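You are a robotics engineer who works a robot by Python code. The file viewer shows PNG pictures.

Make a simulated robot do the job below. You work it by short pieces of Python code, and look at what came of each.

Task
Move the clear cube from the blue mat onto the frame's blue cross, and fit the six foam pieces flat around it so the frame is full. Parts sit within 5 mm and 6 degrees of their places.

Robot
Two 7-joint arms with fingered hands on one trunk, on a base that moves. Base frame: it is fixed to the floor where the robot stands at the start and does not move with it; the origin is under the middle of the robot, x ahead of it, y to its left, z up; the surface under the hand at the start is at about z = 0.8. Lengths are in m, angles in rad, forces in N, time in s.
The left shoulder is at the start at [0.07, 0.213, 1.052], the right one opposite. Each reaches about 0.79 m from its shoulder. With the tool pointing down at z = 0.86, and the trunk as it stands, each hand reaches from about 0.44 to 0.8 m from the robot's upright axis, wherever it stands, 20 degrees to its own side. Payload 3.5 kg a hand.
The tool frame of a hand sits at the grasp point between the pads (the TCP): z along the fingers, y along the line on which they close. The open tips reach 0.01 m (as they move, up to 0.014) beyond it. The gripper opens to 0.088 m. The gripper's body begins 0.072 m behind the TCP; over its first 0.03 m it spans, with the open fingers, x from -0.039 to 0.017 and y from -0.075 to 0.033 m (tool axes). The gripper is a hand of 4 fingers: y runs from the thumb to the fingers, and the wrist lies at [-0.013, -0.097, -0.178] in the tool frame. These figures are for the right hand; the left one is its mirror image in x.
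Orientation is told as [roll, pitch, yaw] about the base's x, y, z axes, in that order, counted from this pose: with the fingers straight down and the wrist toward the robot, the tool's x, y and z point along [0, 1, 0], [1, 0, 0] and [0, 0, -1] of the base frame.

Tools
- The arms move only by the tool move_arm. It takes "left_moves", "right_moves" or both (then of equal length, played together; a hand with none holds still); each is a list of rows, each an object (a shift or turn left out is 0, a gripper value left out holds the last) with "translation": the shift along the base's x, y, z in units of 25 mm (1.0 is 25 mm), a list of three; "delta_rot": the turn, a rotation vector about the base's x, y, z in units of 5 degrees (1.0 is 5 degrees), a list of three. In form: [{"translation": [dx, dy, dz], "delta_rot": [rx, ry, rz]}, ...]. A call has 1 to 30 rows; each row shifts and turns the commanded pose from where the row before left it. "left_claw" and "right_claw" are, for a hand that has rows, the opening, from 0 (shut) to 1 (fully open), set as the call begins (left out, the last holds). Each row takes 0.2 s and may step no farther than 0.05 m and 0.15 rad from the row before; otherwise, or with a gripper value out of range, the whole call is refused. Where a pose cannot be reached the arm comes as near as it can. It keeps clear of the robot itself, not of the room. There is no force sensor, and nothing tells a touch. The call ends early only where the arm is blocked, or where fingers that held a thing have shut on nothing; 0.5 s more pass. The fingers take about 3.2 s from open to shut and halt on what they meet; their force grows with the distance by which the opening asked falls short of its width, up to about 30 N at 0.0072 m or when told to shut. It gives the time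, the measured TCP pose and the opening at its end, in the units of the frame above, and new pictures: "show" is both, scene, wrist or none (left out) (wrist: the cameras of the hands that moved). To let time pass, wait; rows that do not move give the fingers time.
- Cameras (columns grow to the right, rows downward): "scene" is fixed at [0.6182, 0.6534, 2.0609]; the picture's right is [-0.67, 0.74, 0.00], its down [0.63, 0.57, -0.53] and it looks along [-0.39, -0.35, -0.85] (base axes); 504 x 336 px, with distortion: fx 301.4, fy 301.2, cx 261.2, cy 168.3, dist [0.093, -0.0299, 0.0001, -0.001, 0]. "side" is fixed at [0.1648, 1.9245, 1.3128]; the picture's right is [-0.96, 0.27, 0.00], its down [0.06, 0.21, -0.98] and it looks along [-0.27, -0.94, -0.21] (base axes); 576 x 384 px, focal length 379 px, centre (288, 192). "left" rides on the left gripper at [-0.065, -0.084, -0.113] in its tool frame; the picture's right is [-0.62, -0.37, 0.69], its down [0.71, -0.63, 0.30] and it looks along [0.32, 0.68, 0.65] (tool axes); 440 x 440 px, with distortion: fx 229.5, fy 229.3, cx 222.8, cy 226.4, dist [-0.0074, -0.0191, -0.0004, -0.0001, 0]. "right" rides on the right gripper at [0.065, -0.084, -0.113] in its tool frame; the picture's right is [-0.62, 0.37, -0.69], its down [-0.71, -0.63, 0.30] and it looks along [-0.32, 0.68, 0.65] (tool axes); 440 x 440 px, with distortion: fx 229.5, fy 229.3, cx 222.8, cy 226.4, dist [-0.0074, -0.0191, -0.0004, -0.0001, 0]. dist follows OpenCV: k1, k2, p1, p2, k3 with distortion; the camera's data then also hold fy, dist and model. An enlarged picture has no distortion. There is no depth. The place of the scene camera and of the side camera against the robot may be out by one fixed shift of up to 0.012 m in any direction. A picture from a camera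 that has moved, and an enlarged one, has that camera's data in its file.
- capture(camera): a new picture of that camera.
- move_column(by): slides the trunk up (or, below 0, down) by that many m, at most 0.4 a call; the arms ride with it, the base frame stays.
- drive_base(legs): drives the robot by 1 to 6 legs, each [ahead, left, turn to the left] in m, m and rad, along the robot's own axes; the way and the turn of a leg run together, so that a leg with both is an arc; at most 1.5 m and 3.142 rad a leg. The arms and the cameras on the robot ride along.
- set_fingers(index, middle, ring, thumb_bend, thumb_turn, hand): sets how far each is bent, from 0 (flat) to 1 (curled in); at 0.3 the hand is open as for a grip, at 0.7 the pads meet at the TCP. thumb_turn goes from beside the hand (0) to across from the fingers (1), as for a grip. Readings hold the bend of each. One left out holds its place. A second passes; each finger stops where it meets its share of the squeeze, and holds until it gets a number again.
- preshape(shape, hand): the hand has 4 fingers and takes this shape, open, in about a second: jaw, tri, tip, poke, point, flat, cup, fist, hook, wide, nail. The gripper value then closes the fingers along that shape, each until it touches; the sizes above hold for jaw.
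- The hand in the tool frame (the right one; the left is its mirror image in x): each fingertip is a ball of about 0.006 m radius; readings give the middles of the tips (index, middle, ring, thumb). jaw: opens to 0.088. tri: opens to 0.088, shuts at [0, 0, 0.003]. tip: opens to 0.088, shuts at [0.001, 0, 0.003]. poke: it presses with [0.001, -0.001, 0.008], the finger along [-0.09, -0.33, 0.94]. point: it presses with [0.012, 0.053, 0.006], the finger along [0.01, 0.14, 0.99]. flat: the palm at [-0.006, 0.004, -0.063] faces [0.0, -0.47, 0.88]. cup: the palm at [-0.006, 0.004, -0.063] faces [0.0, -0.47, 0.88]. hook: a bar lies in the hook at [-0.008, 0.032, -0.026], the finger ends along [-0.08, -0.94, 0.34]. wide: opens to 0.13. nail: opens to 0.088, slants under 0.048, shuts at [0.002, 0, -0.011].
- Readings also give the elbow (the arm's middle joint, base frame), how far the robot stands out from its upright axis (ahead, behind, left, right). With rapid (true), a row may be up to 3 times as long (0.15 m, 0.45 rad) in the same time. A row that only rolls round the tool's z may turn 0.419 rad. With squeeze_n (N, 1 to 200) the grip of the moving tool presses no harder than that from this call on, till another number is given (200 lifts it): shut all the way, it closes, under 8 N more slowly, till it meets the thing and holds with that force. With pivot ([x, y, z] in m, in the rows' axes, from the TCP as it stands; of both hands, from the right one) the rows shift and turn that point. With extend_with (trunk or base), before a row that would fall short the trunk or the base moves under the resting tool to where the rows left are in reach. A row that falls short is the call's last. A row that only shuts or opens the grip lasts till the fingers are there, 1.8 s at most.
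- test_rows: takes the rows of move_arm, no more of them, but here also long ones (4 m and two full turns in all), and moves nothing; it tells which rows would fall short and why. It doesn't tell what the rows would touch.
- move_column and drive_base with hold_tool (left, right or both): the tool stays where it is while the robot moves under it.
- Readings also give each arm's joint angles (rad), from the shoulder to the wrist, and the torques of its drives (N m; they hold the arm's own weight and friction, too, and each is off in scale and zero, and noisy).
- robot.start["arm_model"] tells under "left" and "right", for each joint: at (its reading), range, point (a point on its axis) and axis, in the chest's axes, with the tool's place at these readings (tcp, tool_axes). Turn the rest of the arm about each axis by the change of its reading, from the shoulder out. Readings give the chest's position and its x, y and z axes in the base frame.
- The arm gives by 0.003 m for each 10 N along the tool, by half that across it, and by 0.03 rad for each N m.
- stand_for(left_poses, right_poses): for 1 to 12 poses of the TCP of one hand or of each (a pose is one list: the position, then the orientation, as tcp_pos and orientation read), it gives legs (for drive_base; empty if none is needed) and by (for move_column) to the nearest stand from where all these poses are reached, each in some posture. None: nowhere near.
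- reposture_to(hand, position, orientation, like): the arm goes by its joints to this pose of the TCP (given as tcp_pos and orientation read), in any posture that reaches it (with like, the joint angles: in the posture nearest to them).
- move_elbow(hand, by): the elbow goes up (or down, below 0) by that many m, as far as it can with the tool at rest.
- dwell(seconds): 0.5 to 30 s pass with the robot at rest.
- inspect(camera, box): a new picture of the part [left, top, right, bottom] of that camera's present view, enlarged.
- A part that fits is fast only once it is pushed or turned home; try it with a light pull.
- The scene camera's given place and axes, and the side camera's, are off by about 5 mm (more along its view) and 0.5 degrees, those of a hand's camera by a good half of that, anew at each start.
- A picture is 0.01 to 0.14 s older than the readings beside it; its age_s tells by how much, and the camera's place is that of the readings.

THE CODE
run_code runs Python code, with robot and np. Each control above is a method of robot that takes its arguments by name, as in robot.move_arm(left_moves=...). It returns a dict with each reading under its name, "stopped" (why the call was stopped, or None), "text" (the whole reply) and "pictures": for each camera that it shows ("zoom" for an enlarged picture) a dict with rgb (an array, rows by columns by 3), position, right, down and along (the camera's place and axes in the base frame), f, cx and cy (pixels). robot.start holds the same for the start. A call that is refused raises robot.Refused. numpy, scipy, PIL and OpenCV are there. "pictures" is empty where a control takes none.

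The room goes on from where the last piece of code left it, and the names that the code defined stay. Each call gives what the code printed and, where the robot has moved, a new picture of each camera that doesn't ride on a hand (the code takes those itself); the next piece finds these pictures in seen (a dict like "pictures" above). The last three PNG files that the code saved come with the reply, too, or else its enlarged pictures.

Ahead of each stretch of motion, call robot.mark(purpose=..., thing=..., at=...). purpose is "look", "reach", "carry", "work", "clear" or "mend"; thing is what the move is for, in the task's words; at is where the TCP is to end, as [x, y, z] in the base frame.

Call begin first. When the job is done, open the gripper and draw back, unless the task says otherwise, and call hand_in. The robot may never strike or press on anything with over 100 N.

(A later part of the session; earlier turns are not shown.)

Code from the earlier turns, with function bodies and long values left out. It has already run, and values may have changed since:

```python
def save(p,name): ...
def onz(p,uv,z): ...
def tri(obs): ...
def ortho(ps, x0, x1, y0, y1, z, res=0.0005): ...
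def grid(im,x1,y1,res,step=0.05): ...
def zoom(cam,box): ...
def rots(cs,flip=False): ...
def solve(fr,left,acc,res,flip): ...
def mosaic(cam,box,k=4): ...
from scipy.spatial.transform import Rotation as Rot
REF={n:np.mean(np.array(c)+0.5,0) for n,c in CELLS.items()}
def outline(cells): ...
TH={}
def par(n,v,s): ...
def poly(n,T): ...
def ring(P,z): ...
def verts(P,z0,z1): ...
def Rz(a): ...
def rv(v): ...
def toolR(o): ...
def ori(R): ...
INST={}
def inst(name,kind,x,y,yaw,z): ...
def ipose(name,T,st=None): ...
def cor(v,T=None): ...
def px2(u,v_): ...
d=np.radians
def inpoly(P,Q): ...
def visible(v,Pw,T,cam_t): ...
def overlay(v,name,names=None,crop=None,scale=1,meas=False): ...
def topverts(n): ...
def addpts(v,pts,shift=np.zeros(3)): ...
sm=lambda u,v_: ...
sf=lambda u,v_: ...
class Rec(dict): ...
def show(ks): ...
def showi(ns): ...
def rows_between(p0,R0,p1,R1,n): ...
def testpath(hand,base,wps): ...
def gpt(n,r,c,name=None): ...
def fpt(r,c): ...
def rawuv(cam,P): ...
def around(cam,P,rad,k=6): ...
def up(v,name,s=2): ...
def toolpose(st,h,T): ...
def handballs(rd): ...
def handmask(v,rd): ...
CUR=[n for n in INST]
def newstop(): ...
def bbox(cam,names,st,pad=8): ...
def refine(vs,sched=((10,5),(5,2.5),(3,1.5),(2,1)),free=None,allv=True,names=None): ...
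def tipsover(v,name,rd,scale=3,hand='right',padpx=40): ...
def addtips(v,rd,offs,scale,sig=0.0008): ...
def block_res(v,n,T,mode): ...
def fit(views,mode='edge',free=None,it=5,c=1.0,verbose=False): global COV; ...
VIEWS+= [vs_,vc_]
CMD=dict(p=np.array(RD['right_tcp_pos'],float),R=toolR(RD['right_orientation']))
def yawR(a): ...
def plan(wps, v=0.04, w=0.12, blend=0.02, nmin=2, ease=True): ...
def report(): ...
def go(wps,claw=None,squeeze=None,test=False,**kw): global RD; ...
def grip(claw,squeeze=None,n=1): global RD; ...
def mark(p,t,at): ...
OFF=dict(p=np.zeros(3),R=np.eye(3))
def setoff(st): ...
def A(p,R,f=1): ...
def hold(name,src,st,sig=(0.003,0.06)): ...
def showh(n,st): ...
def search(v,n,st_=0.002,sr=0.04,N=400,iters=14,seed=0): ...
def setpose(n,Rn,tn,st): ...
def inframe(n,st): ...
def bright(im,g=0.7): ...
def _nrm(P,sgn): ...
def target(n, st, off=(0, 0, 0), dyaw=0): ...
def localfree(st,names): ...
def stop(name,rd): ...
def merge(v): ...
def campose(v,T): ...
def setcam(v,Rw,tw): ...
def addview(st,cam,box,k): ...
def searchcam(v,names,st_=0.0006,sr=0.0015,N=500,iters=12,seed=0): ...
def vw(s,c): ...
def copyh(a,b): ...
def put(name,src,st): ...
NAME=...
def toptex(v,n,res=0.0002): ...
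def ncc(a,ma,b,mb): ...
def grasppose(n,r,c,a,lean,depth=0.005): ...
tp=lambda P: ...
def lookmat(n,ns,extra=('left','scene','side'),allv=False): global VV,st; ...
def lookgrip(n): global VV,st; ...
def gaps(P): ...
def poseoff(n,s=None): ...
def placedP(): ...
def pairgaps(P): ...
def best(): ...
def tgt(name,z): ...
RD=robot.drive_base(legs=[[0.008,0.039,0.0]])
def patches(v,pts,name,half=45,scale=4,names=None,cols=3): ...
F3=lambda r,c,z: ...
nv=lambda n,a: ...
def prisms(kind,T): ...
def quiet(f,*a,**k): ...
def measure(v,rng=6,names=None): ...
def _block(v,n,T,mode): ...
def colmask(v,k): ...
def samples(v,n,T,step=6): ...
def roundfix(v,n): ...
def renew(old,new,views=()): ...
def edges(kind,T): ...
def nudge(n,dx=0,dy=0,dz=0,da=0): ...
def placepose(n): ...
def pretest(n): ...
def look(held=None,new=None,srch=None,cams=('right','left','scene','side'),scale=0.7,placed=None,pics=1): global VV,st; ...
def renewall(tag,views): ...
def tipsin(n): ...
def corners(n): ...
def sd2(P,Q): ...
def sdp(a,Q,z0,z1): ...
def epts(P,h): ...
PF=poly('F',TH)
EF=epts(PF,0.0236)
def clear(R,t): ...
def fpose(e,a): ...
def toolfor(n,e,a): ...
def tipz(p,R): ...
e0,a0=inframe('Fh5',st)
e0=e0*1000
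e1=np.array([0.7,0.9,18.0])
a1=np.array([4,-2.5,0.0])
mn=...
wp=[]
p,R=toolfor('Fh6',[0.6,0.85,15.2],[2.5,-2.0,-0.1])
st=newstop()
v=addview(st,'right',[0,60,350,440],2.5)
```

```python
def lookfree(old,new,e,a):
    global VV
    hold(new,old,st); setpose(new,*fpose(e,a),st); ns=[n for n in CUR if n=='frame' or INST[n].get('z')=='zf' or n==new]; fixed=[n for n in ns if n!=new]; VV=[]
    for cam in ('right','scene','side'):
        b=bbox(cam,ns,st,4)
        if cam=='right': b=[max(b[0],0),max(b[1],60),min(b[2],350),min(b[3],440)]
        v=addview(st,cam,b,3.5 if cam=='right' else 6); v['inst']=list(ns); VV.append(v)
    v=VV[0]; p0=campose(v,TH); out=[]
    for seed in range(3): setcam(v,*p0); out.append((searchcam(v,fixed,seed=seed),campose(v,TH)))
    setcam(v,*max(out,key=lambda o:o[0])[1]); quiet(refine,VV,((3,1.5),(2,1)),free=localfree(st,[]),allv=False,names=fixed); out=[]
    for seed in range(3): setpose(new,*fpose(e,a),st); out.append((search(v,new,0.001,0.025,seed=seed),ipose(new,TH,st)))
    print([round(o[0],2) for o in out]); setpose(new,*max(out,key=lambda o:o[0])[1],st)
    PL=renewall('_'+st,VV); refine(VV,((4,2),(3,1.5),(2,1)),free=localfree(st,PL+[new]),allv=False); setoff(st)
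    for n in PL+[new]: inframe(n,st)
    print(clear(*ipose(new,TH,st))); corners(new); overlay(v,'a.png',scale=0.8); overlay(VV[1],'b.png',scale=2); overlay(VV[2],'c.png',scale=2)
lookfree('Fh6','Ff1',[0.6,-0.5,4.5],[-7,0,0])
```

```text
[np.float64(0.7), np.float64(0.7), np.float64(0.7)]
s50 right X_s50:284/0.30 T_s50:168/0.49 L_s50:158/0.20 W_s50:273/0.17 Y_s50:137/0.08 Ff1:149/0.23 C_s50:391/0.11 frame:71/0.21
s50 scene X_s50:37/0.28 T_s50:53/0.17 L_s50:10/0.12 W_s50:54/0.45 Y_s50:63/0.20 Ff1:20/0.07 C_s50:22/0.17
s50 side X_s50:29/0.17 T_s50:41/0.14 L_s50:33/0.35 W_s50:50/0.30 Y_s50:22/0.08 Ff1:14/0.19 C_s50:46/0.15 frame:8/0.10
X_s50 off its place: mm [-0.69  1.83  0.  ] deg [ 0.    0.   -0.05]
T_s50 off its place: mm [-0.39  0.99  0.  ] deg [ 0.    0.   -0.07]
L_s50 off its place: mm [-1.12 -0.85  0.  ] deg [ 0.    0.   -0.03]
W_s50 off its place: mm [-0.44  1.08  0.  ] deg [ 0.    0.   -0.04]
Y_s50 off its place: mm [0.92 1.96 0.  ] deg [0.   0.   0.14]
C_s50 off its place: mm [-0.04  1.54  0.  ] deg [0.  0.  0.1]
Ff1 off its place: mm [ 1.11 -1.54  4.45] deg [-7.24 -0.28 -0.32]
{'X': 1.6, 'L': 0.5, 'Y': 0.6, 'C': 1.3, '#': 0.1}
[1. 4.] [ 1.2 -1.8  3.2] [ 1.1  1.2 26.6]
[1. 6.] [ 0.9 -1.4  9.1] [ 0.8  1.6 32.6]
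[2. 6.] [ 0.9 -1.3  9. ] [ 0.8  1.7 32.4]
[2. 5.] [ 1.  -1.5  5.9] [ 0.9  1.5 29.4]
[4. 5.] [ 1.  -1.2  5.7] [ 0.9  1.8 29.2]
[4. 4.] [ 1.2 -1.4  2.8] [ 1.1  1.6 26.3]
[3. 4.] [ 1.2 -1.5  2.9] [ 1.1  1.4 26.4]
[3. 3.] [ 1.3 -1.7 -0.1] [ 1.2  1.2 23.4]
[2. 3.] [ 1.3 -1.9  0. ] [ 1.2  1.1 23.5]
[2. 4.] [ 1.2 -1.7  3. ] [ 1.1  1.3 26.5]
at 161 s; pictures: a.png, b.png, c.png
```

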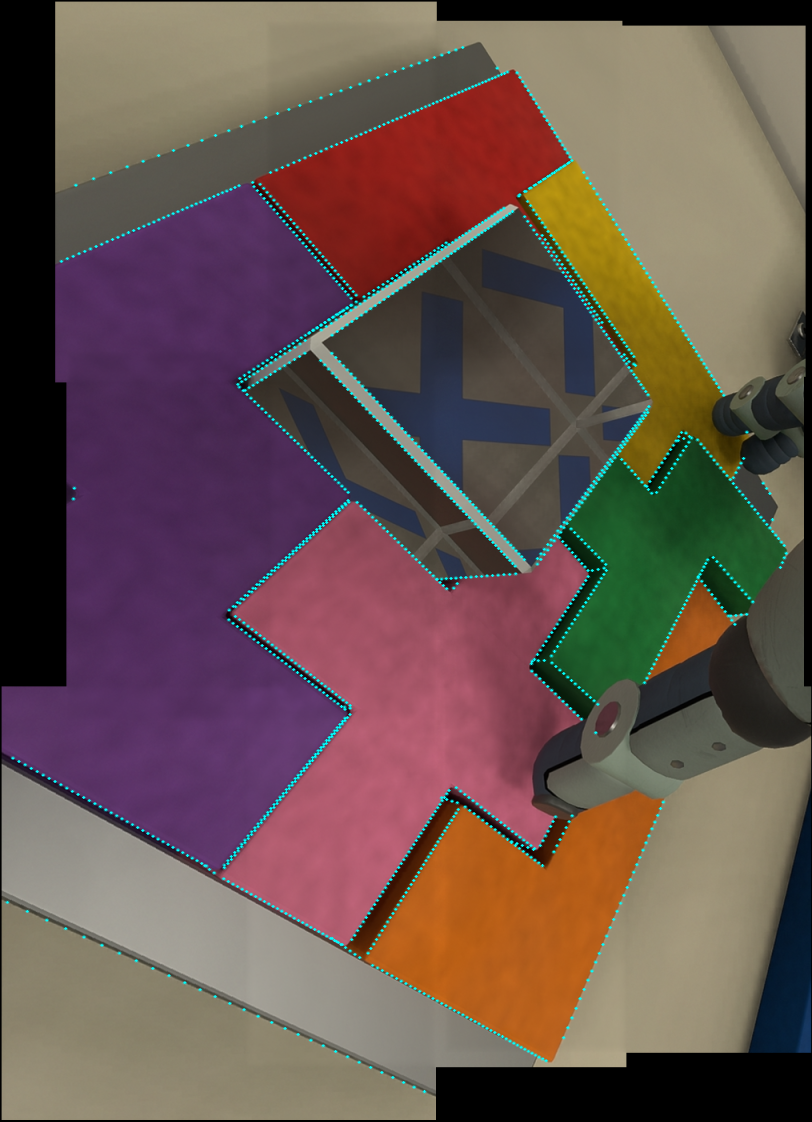

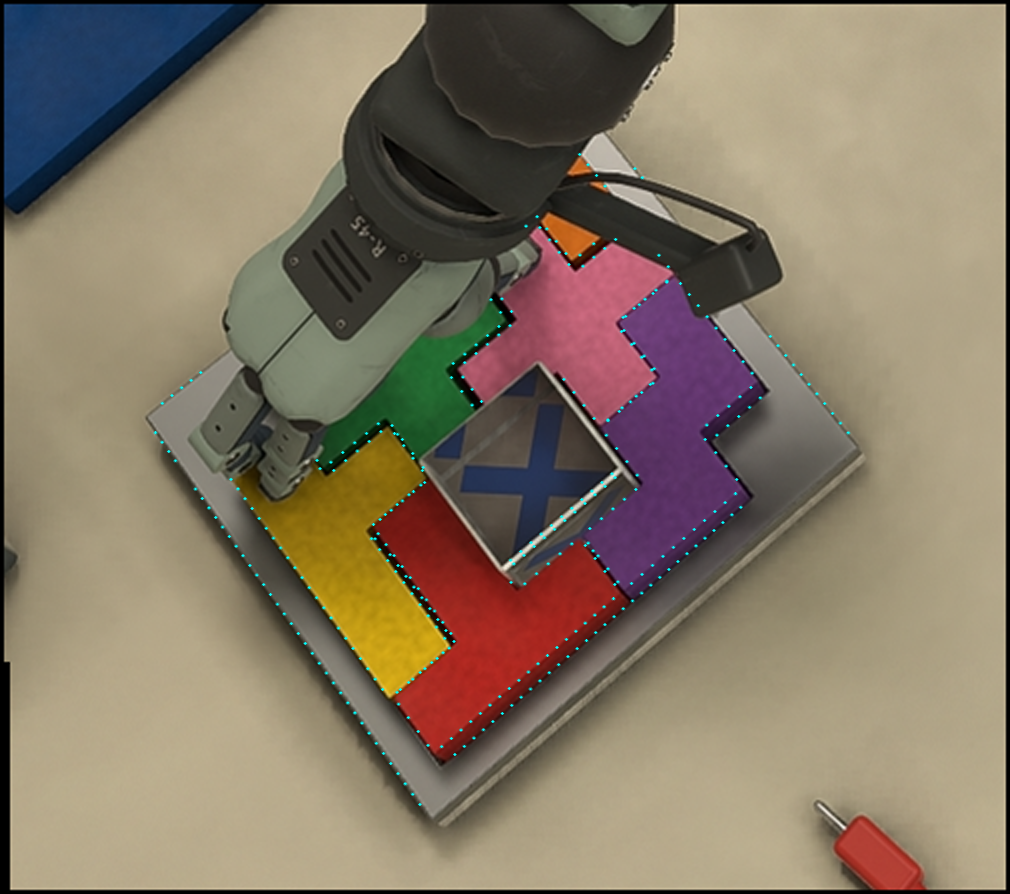

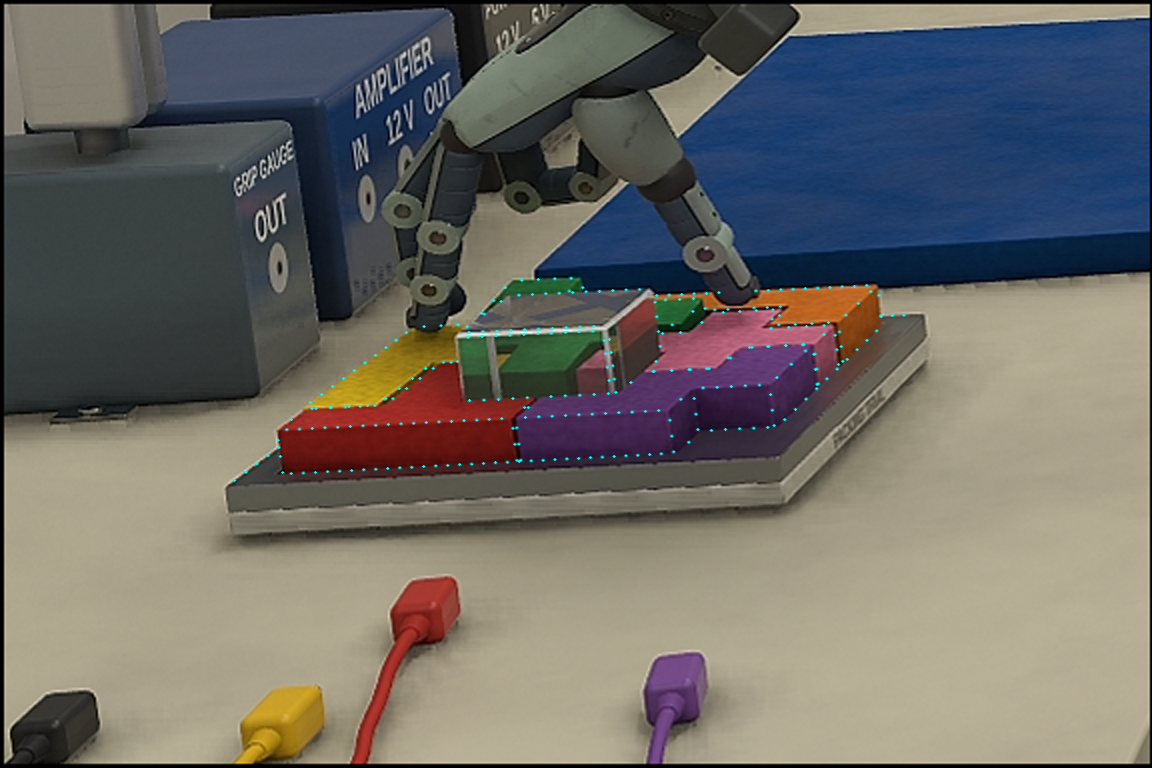

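```python
Rp=yawR(np.degrees(TH['framea']))@rv([0,d(13),0]); TI=np.array([0.007,0.0475,0.003]); Rf,tf=ipose('frame',TH)
def tipat(x,y,z): return tf+Rf@np.array([x/1000,y/1000,TH['zf']+z/1000])-Rp@TI
yc=-71.5+0.3-5.9
mark('mend',NAME['F'],tipat(31,yc+1.8,22))
OFF['p']=np.array([0.0005,0.0033,-0.0022]); OFF['R']=rv(d([-0.25,-0.1,0.35]))
go([(CMD['p']+[0,-0.002,0.019],CMD['R'],0.3),A(tipat(32,yc-5,49),Rp,0.45),A(tipat(32,yc-4,22),Rp,0.3)],blend=0.007)
st=newstop(); R_,t_=ipose('Ff1',TH,'s50'); e,a=inframe('Ff1','s50'); quiet(lookfree,'Ff1','Ff2',e*1000,a); inframe('Ff2',st); tipsin('Ff2'); print(OFF['p'])
```

```text
t 163.8 stopped None tcp [0.5941, 0.1399, 0.8339] [13.18  0.   -5.16] err mm [-0.3 -2.6  2.5] deg [ 0.43  0.08 -0.44] w 0.0828
  tips [[0.0062, 0.0475, 0.0029], [-0.0073, 0.0484, 0.0027], [-0.0207, -0.0059, -0.0472], [-0.0001, -0.0487, 0.0022]] q [2.206, 0.223, 0.269, 1.993, 0.291, 0.454, 0.271] tq [16.49, -1.87, 2.93, -1.71, -0.01, 0.6, 0.07] chest z 1.1212
Ff1 off its place: mm [ 1.11 -1.54  4.45] deg [-7.24 -0.28 -0.32]
Ff2 off its place: mm [ 1.16 -1.74  4.55] deg [-7.29 -0.24 -0.5 ]
0 in piece [ 13.6 -45.2  12.1] in frame [ 31.1 -81.2  22.3]
1 in piece [ 14.6 -58.    7.5] in frame [ 32.  -94.4  19.4]
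3 in piece [-82.6 -52.1  10.8] in frame [-65.1 -87.3  21.5]
[ 0.00136353  0.00243963 -0.00255158]
at 164 s; pictures: scene, side, a.png, b.png, c.png
```

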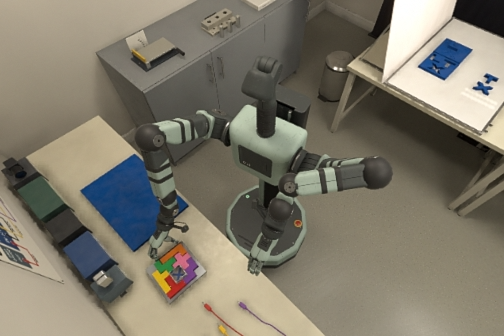

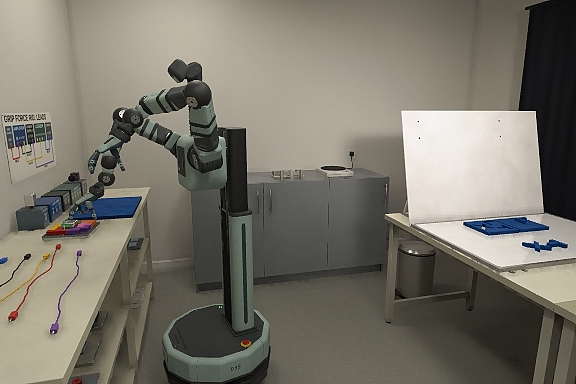

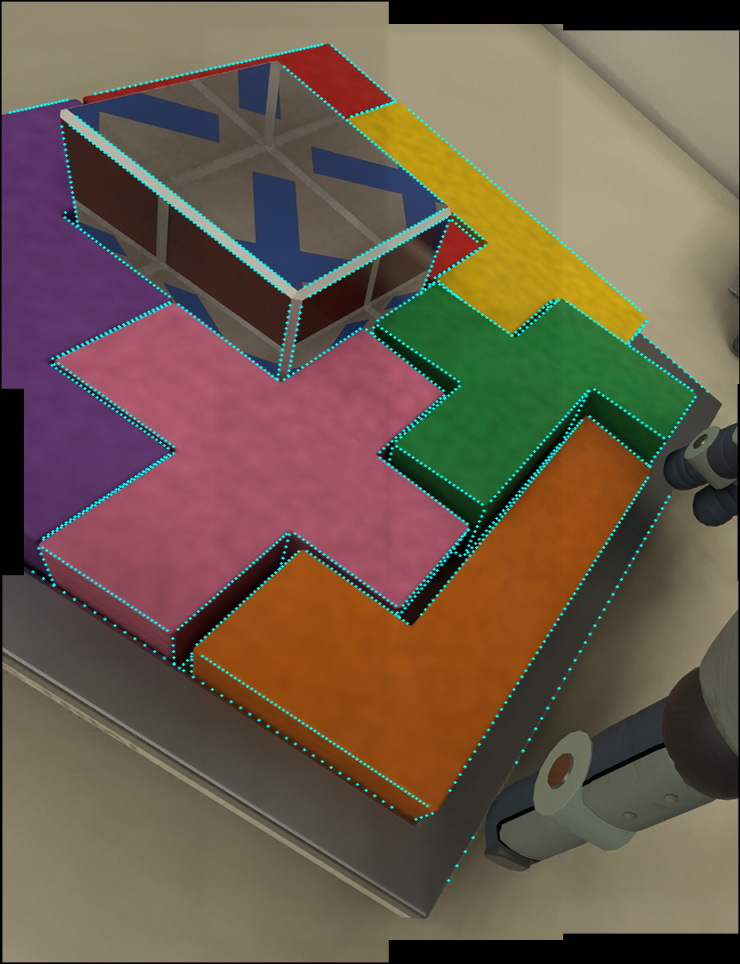

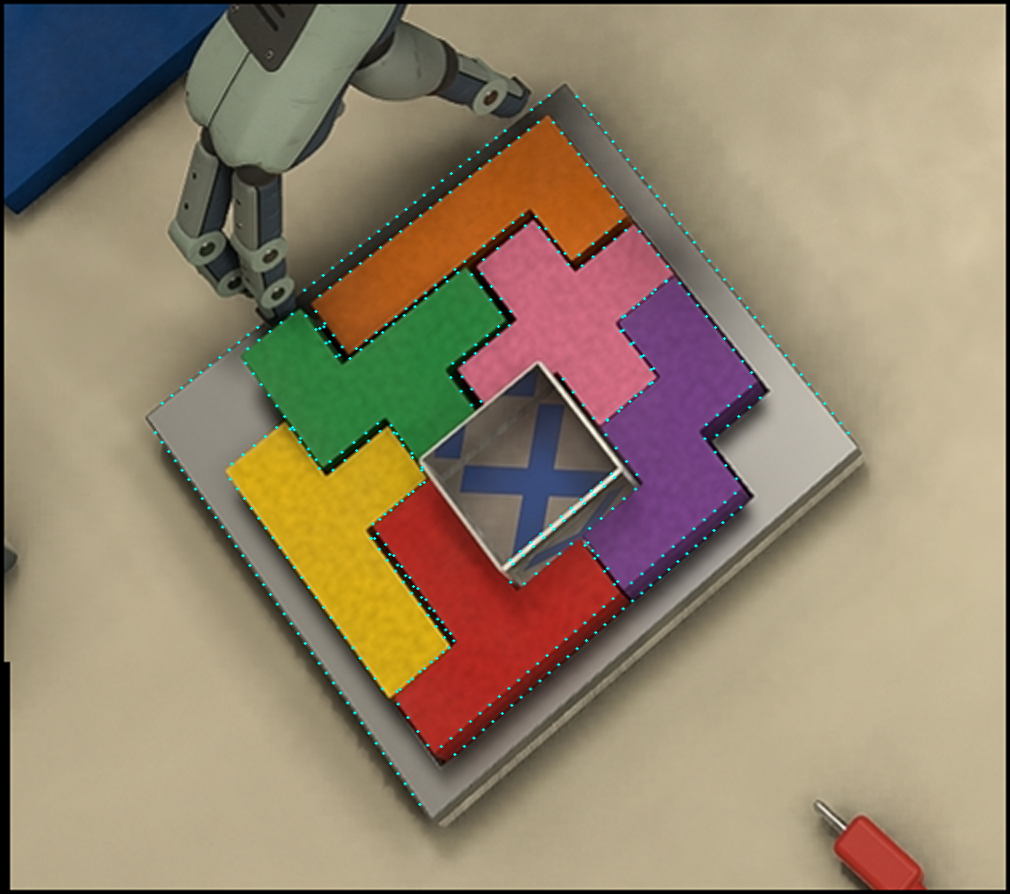

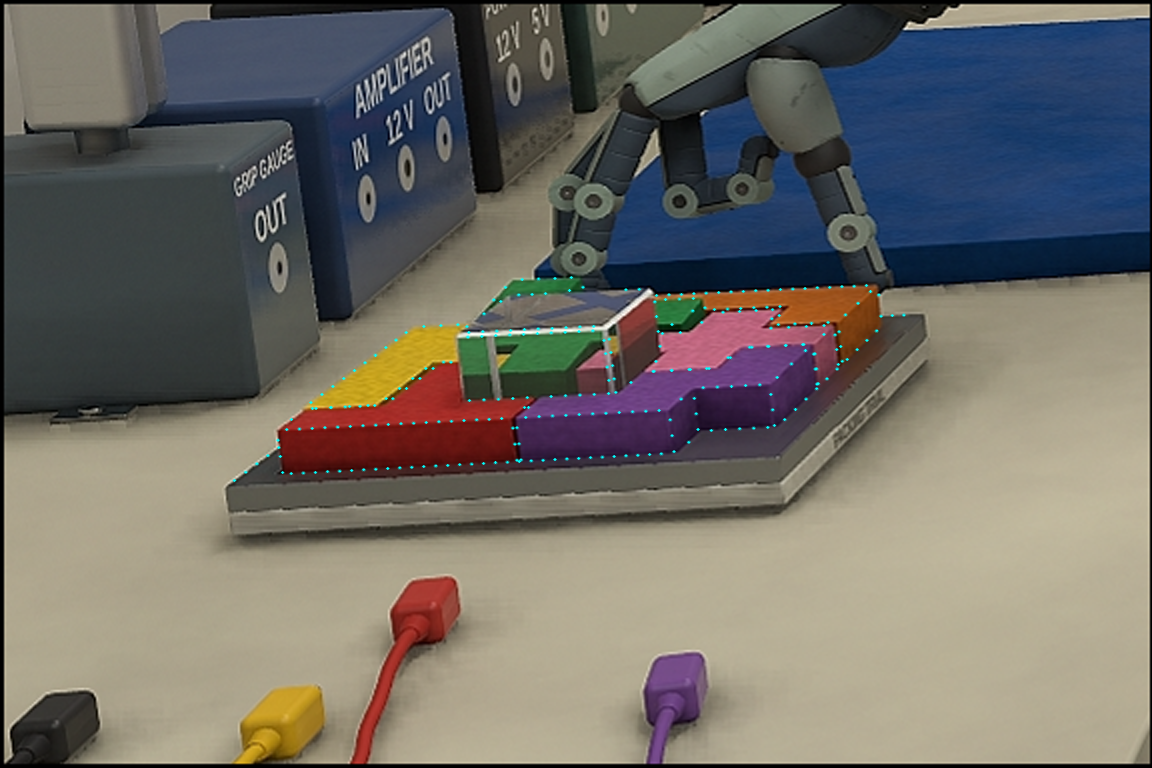

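```python
go([(CMD['p']+Rf@[0.0005,0.003,0],CMD['R'],0.06),(CMD['p']+Rf@[-0.0007,0.0052,0],CMD['R'],0.04)],ease=False,blend=0.0003)
st=newstop(); v=addview(st,'right',[60,100,300,380],3); VIEWS.pop(); save(v,'a.png'); up(around('side',F3(3,3,0.02),20),'b.png',2)
```

```text
t 164.9 stopped None tcp [0.594, 0.1467, 0.8345] [13.18  0.   -5.16] err mm [-0.2 -1.1  3.1] deg [ 0.43  0.08 -0.44] w 0.0828
  tips [[0.0062, 0.0475, 0.0029], [-0.0073, 0.0484, 0.0027], [-0.0207, -0.0059, -0.0472], [-0.0001, -0.0487, 0.0022]] q [2.204, 0.209, 0.281, 1.988, 0.304, 0.45, 0.288] tq [16.51, -1.66, 2.92, -1.64, 0.01, 0.56, 0.08] chest z 1.1212
at 165 s; pictures: scene, side, a.png, b.png
```

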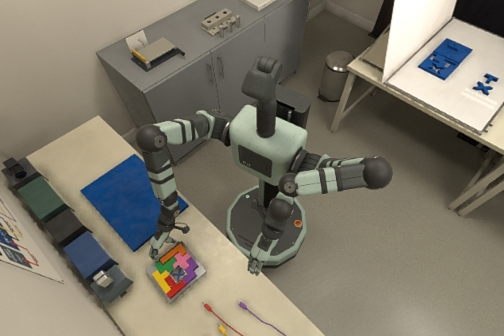

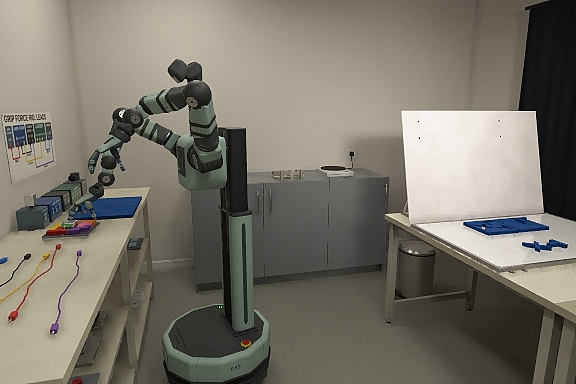

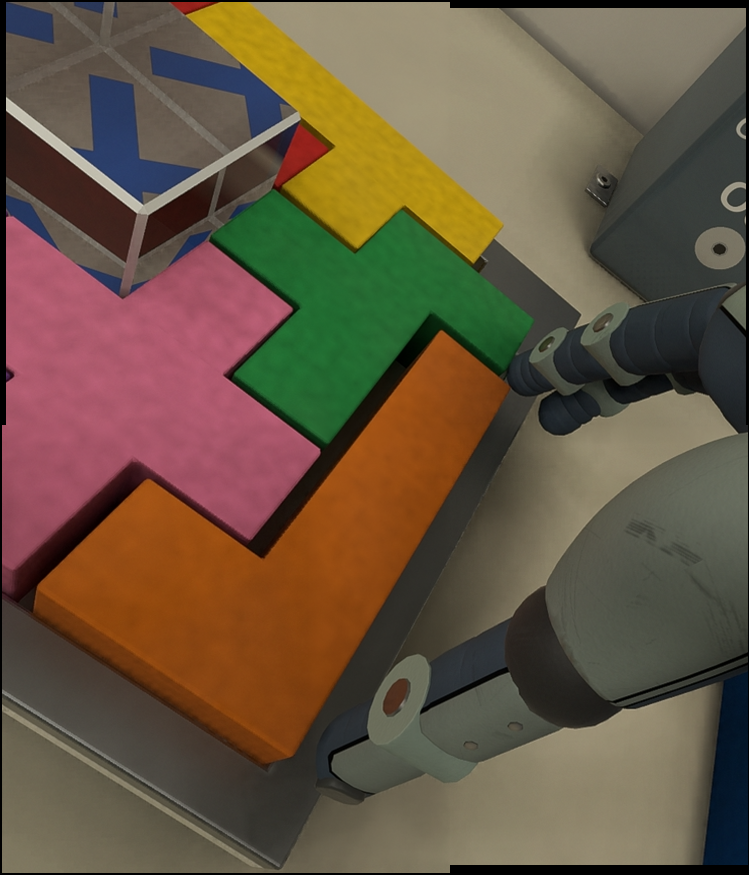

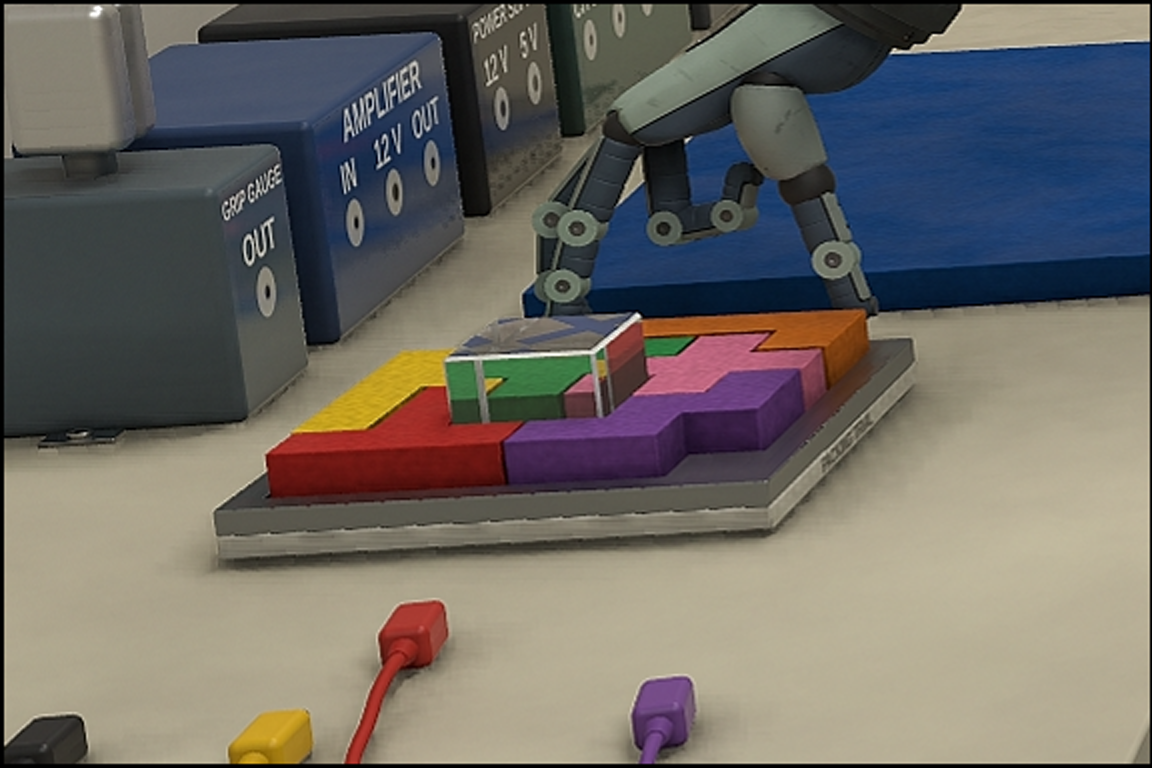

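```python
lookfree('Ff2','Ff3',[0.0,1.8,0.3],[-0.5,0,0])
```

```text
[np.float64(0.76), np.float64(0.76), np.float64(0.76)]
s52 right X_s52:317/0.48 T_s52:96/0.25 L_s52:272/0.17 W_s52:147/0.43 Y_s52:134/0.16 Ff3:164/0.61 C_s52:286/0.08 frame:42/1.11
s52 scene X_s52:46/0.15 T_s52:53/0.22 L_s52:62/0.08 W_s52:55/0.41 Y_s52:75/0.24 Ff3:48/0.74 C_s52:23/0.16
s52 side X_s52:29/0.15 T_s52:40/0.16 L_s52:41/0.32 W_s52:49/0.21 Y_s52:22/0.09 Ff3:3/0.20 C_s52:41/0.15 frame:11/0.10
X_s52 off its place: mm [-0.56  1.69  0.  ] deg [ 0.    0.   -0.01]
T_s52 off its place: mm [-0.37  0.88  0.  ] deg [ 0.    0.   -0.06]
L_s52 off its place: mm [-0.93 -0.98  0.  ] deg [ 0.    0.   -0.05]
W_s52 off its place: mm [-0.38  0.94  0.  ] deg [ 0.  0. -0.]
Y_s52 off its place: mm [0.85 1.85 0.  ] deg [0.   0.   0.21]
C_s52 off its place: mm [0.09 1.49 0.  ] deg [0.   0.   0.13]
Ff3 off its place: mm [-0.49  2.12  0.4 ] deg [-0.93 -1.25  1.21]
{'X': -0.1, 'L': 1.3, 'Y': -0.3, 'C': -0.1, '#': 0.9}
[1. 4.] [-0.7  2.8  0.9] [-1.3  3.1 24.5]
[1. 6.] [0.2 2.8 1.6] [-0.3  3.2 25.3]
[2. 6.] [0.2 2.3 1.1] [-0.3  2.7 24.8]
[2. 5.] [-0.3  2.3  0.8] [-0.8  2.7 24.4]
[4. 5.] [-0.2  1.3 -0.3] [-0.8  1.6 23.4]
[4. 4.] [-0.7  1.3 -0.7] [-1.2  1.6 23. ]
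[3. 4.] [-0.7  1.8 -0.1] [-1.2  2.1 23.5]
[3. 3.] [-1.2  1.8 -0.5] [-1.7  2.1 23.1]
[2. 3.] [-1.2  2.2 -0. ] [-1.8  2.6 23.6]
[2. 4.] [-0.7  2.3  0.4] [-1.3  2.6 24. ]
at 165 s; pictures: a.png, b.png, c.png
```

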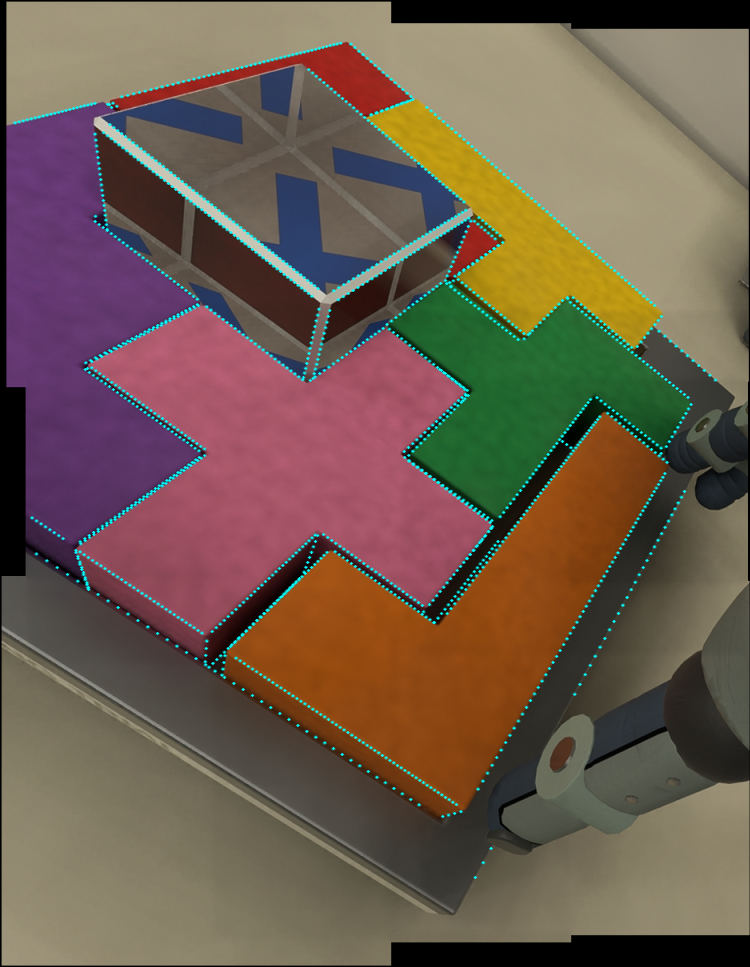

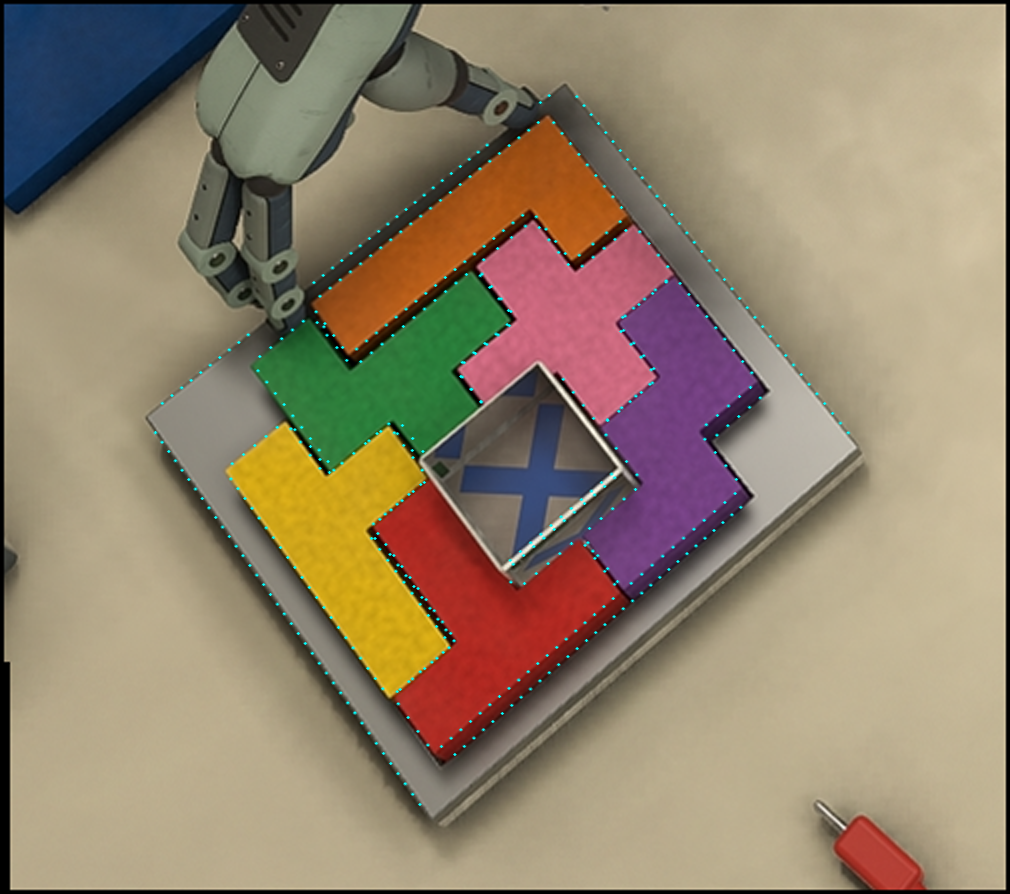

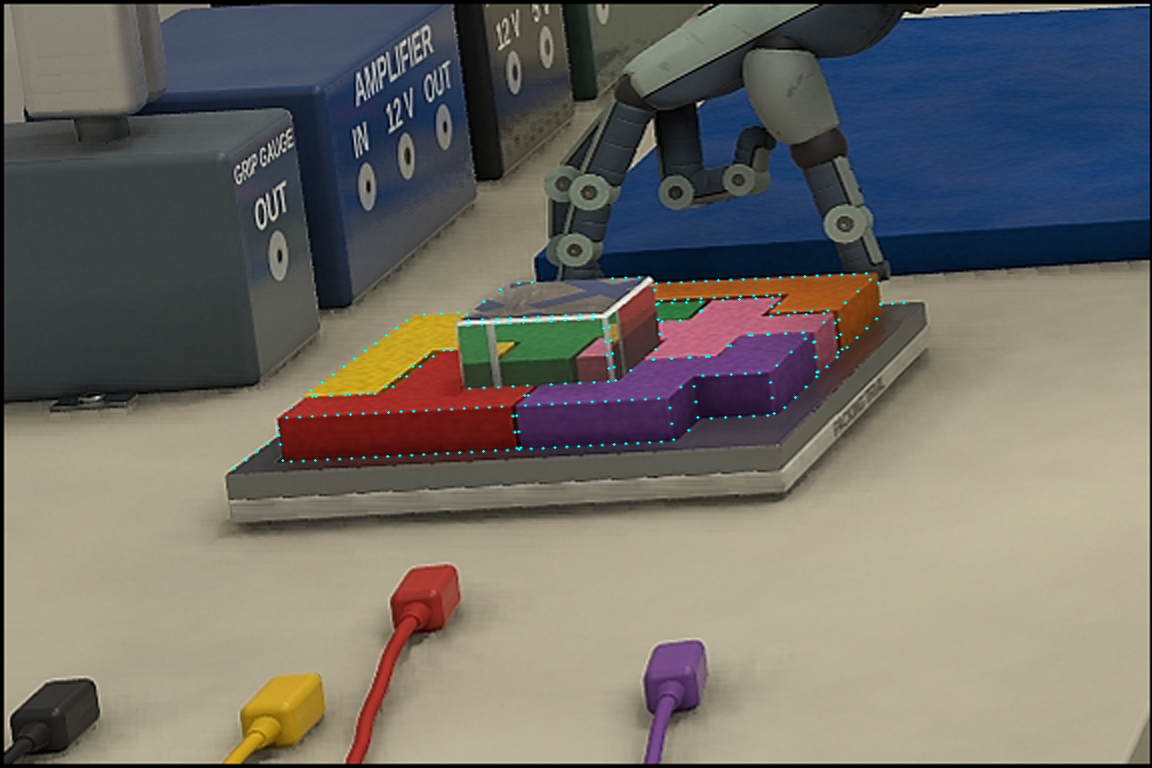

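```python
pe=np.array([0.56,0.06,0.98]); mark('clear','frame with the fitted pieces',pe)
go([(CMD['p']+Rf@[0,-0.02,0.001],CMD['R'],0.25),(pe,20,0.8)],blend=0.01,claw=1)
st=newstop(); lookfree('Ff3','Ff4',[-0.3,1.9,0.0],[0,0,0.6])
for n in [n for n in CUR if INST[n].get('z')=='zf']+['Ff4']:
    e,a=quiet(inframe,n,st); print(n[0],'%.1f mm, %.1f deg'%(np.linalg.norm(e)*1000,np.linalg.norm(a)))
up(VV[0],'a.png',1.3); up(VV[1],'b.png',2); up(VV[2],'c.png',2)
```

```text
t 167.3 stopped None tcp [0.558, 0.0593, 0.9825] [ 0.69  0.06 19.71] err mm [-2.  -0.7  2.5] deg [ 0.63  0.29 -0.29] w 0.0812
  tips [[0.0062, 0.0475, 0.0029], [-0.0071, 0.0497, 0.0039], [-0.0207, -0.0059, -0.0472], [0.0002, -0.0497, 0.001]] q [2.824, 0.405, 0.026, 2.192, 0.166, 0.019, -0.415] tq [10.39, -4.84, 3.1, -3.54, -0.32, 0.42, 0.08] chest z 1.1224
[np.float64(0.81), np.float64(0.81), np.float64(0.81)]
s53 right X_s53:147/0.34 T_s53:72/0.22 L_s53:151/0.21 W_s53:143/0.44 Y_s53:107/0.12 Ff4:122/0.09 C_s53:112/0.11 frame:57/0.44
s53 scene X_s53:46/0.20 T_s53:53/0.28 L_s53:64/0.14 W_s53:55/0.52 Y_s53:76/0.30 Ff4:49/0.25 C_s53:23/0.15
s53 side X_s53:29/0.14 T_s53:40/0.16 L_s53:41/0.31 W_s53:49/0.21 Y_s53:23/0.09 Ff4:4/0.17 C_s53:46/0.14 frame:8/0.10
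X_s53 off its place: mm [-0.63  1.7   0.  ] deg [ 0.    0.   -0.01]
T_s53 off its place: mm [-0.36  0.82  0.  ] deg [ 0.    0.   -0.23]
L_s53 off its place: mm [-1.02 -0.94  0.  ] deg [0. 0. 0.]
W_s53 off its place: mm [-0.4   0.86  0.  ] deg [ 0.    0.   -0.12]
Y_s53 off its place: mm [0.77 1.87 0.  ] deg [0.   0.   0.14]
C_s53 off its place: mm [0.07 1.48 0.  ] deg [0.   0.   0.13]
Ff4 off its place: mm [ 0.31  2.4  -0.03] deg [-0.14 -0.13  0.91]
{'X': 0.6, 'L': 2.6, 'Y': -0.0, 'C': -0.0, '#': 0.2}
[1. 4.] [0.1 2.9 0. ] [ 0.1  2.9 23.7]
[1. 6.] [0.9 2.9 0.1] [ 0.8  2.9 23.8]
[2. 6.] [0.9 2.5 0.1] [ 0.8  2.6 23.8]
[2. 5.] [0.5 2.5 0. ] [ 0.4  2.6 23.7]
[4. 5.] [ 0.5  1.8 -0.1] [ 0.4  1.8 23.6]
[4. 4.] [ 0.1  1.8 -0.2] [ 0.1  1.8 23.5]
[3. 4.] [ 0.1  2.1 -0.1] [ 0.1  2.2 23.6]
[3. 3.] [-0.2  2.1 -0.2] [-0.3  2.2 23.5]
[2. 3.] [-0.3  2.5 -0.1] [-0.3  2.6 23.6]
[2. 4.] [ 0.1  2.5 -0. ] [ 0.1  2.6 23.6]
X 1.8 mm, 0.0 deg
T 0.9 mm, 0.2 deg
L 1.4 mm, 0.0 deg
W 0.9 mm, 0.1 deg
Y 2.0 mm, 0.1 deg
C 1.5 mm, 0.1 deg
F 2.4 mm, 0.9 deg
at 168 s; pictures: scene, side, a.png, b.png, c.png
```

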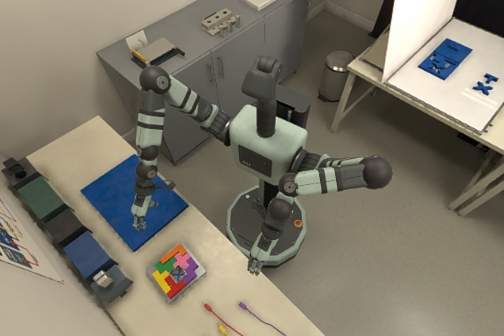

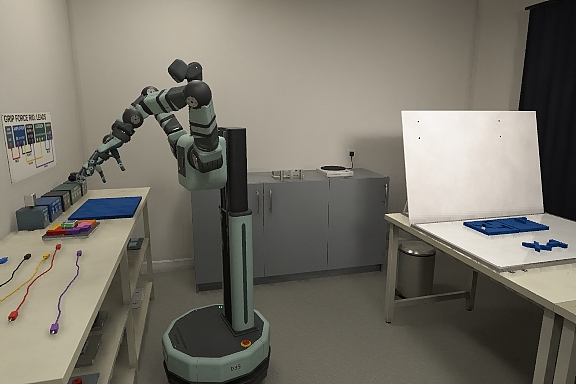

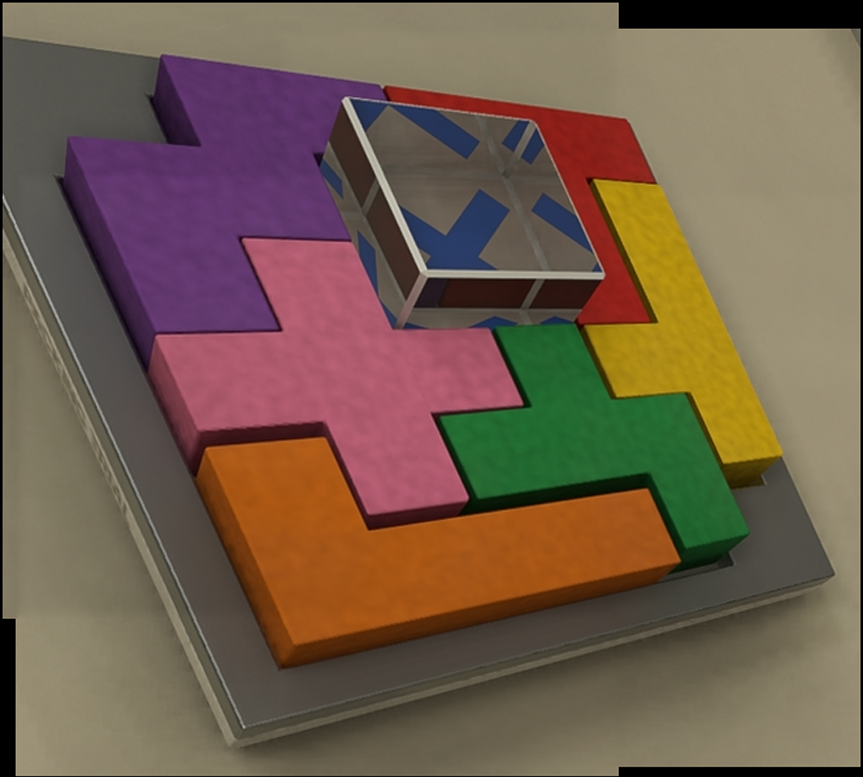

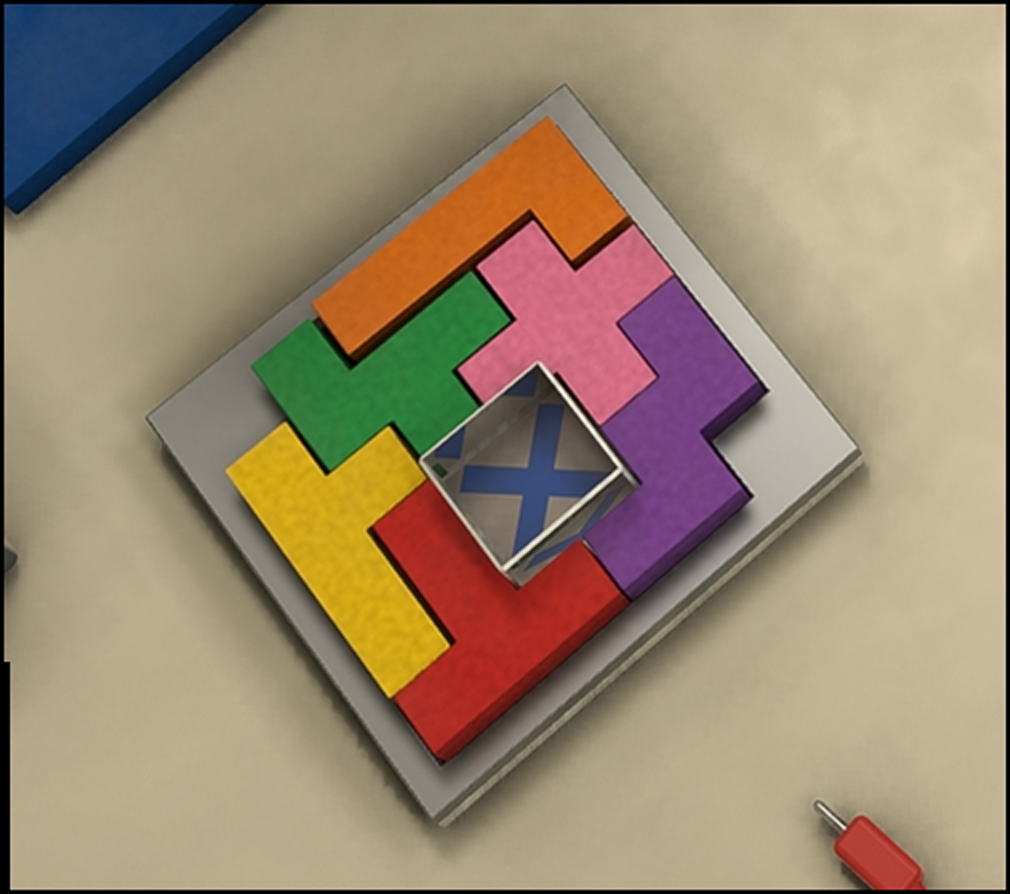

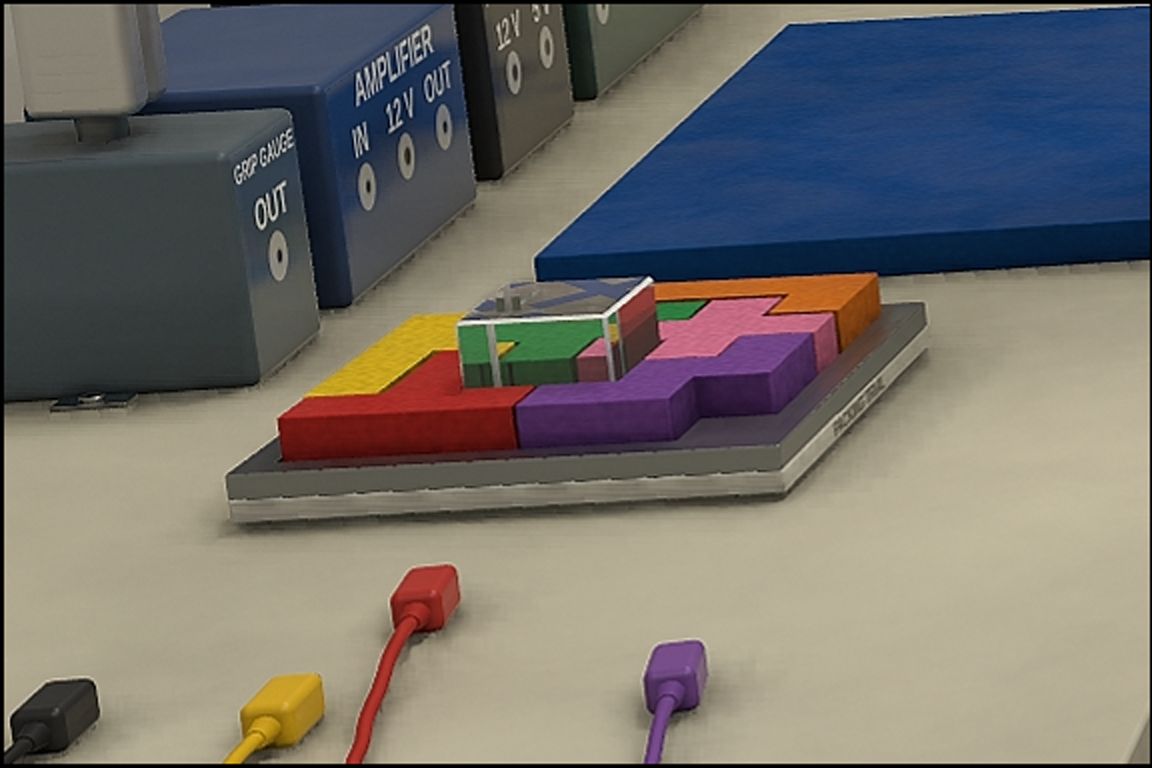

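Request:
hand_in()

```text
Handed in.
```

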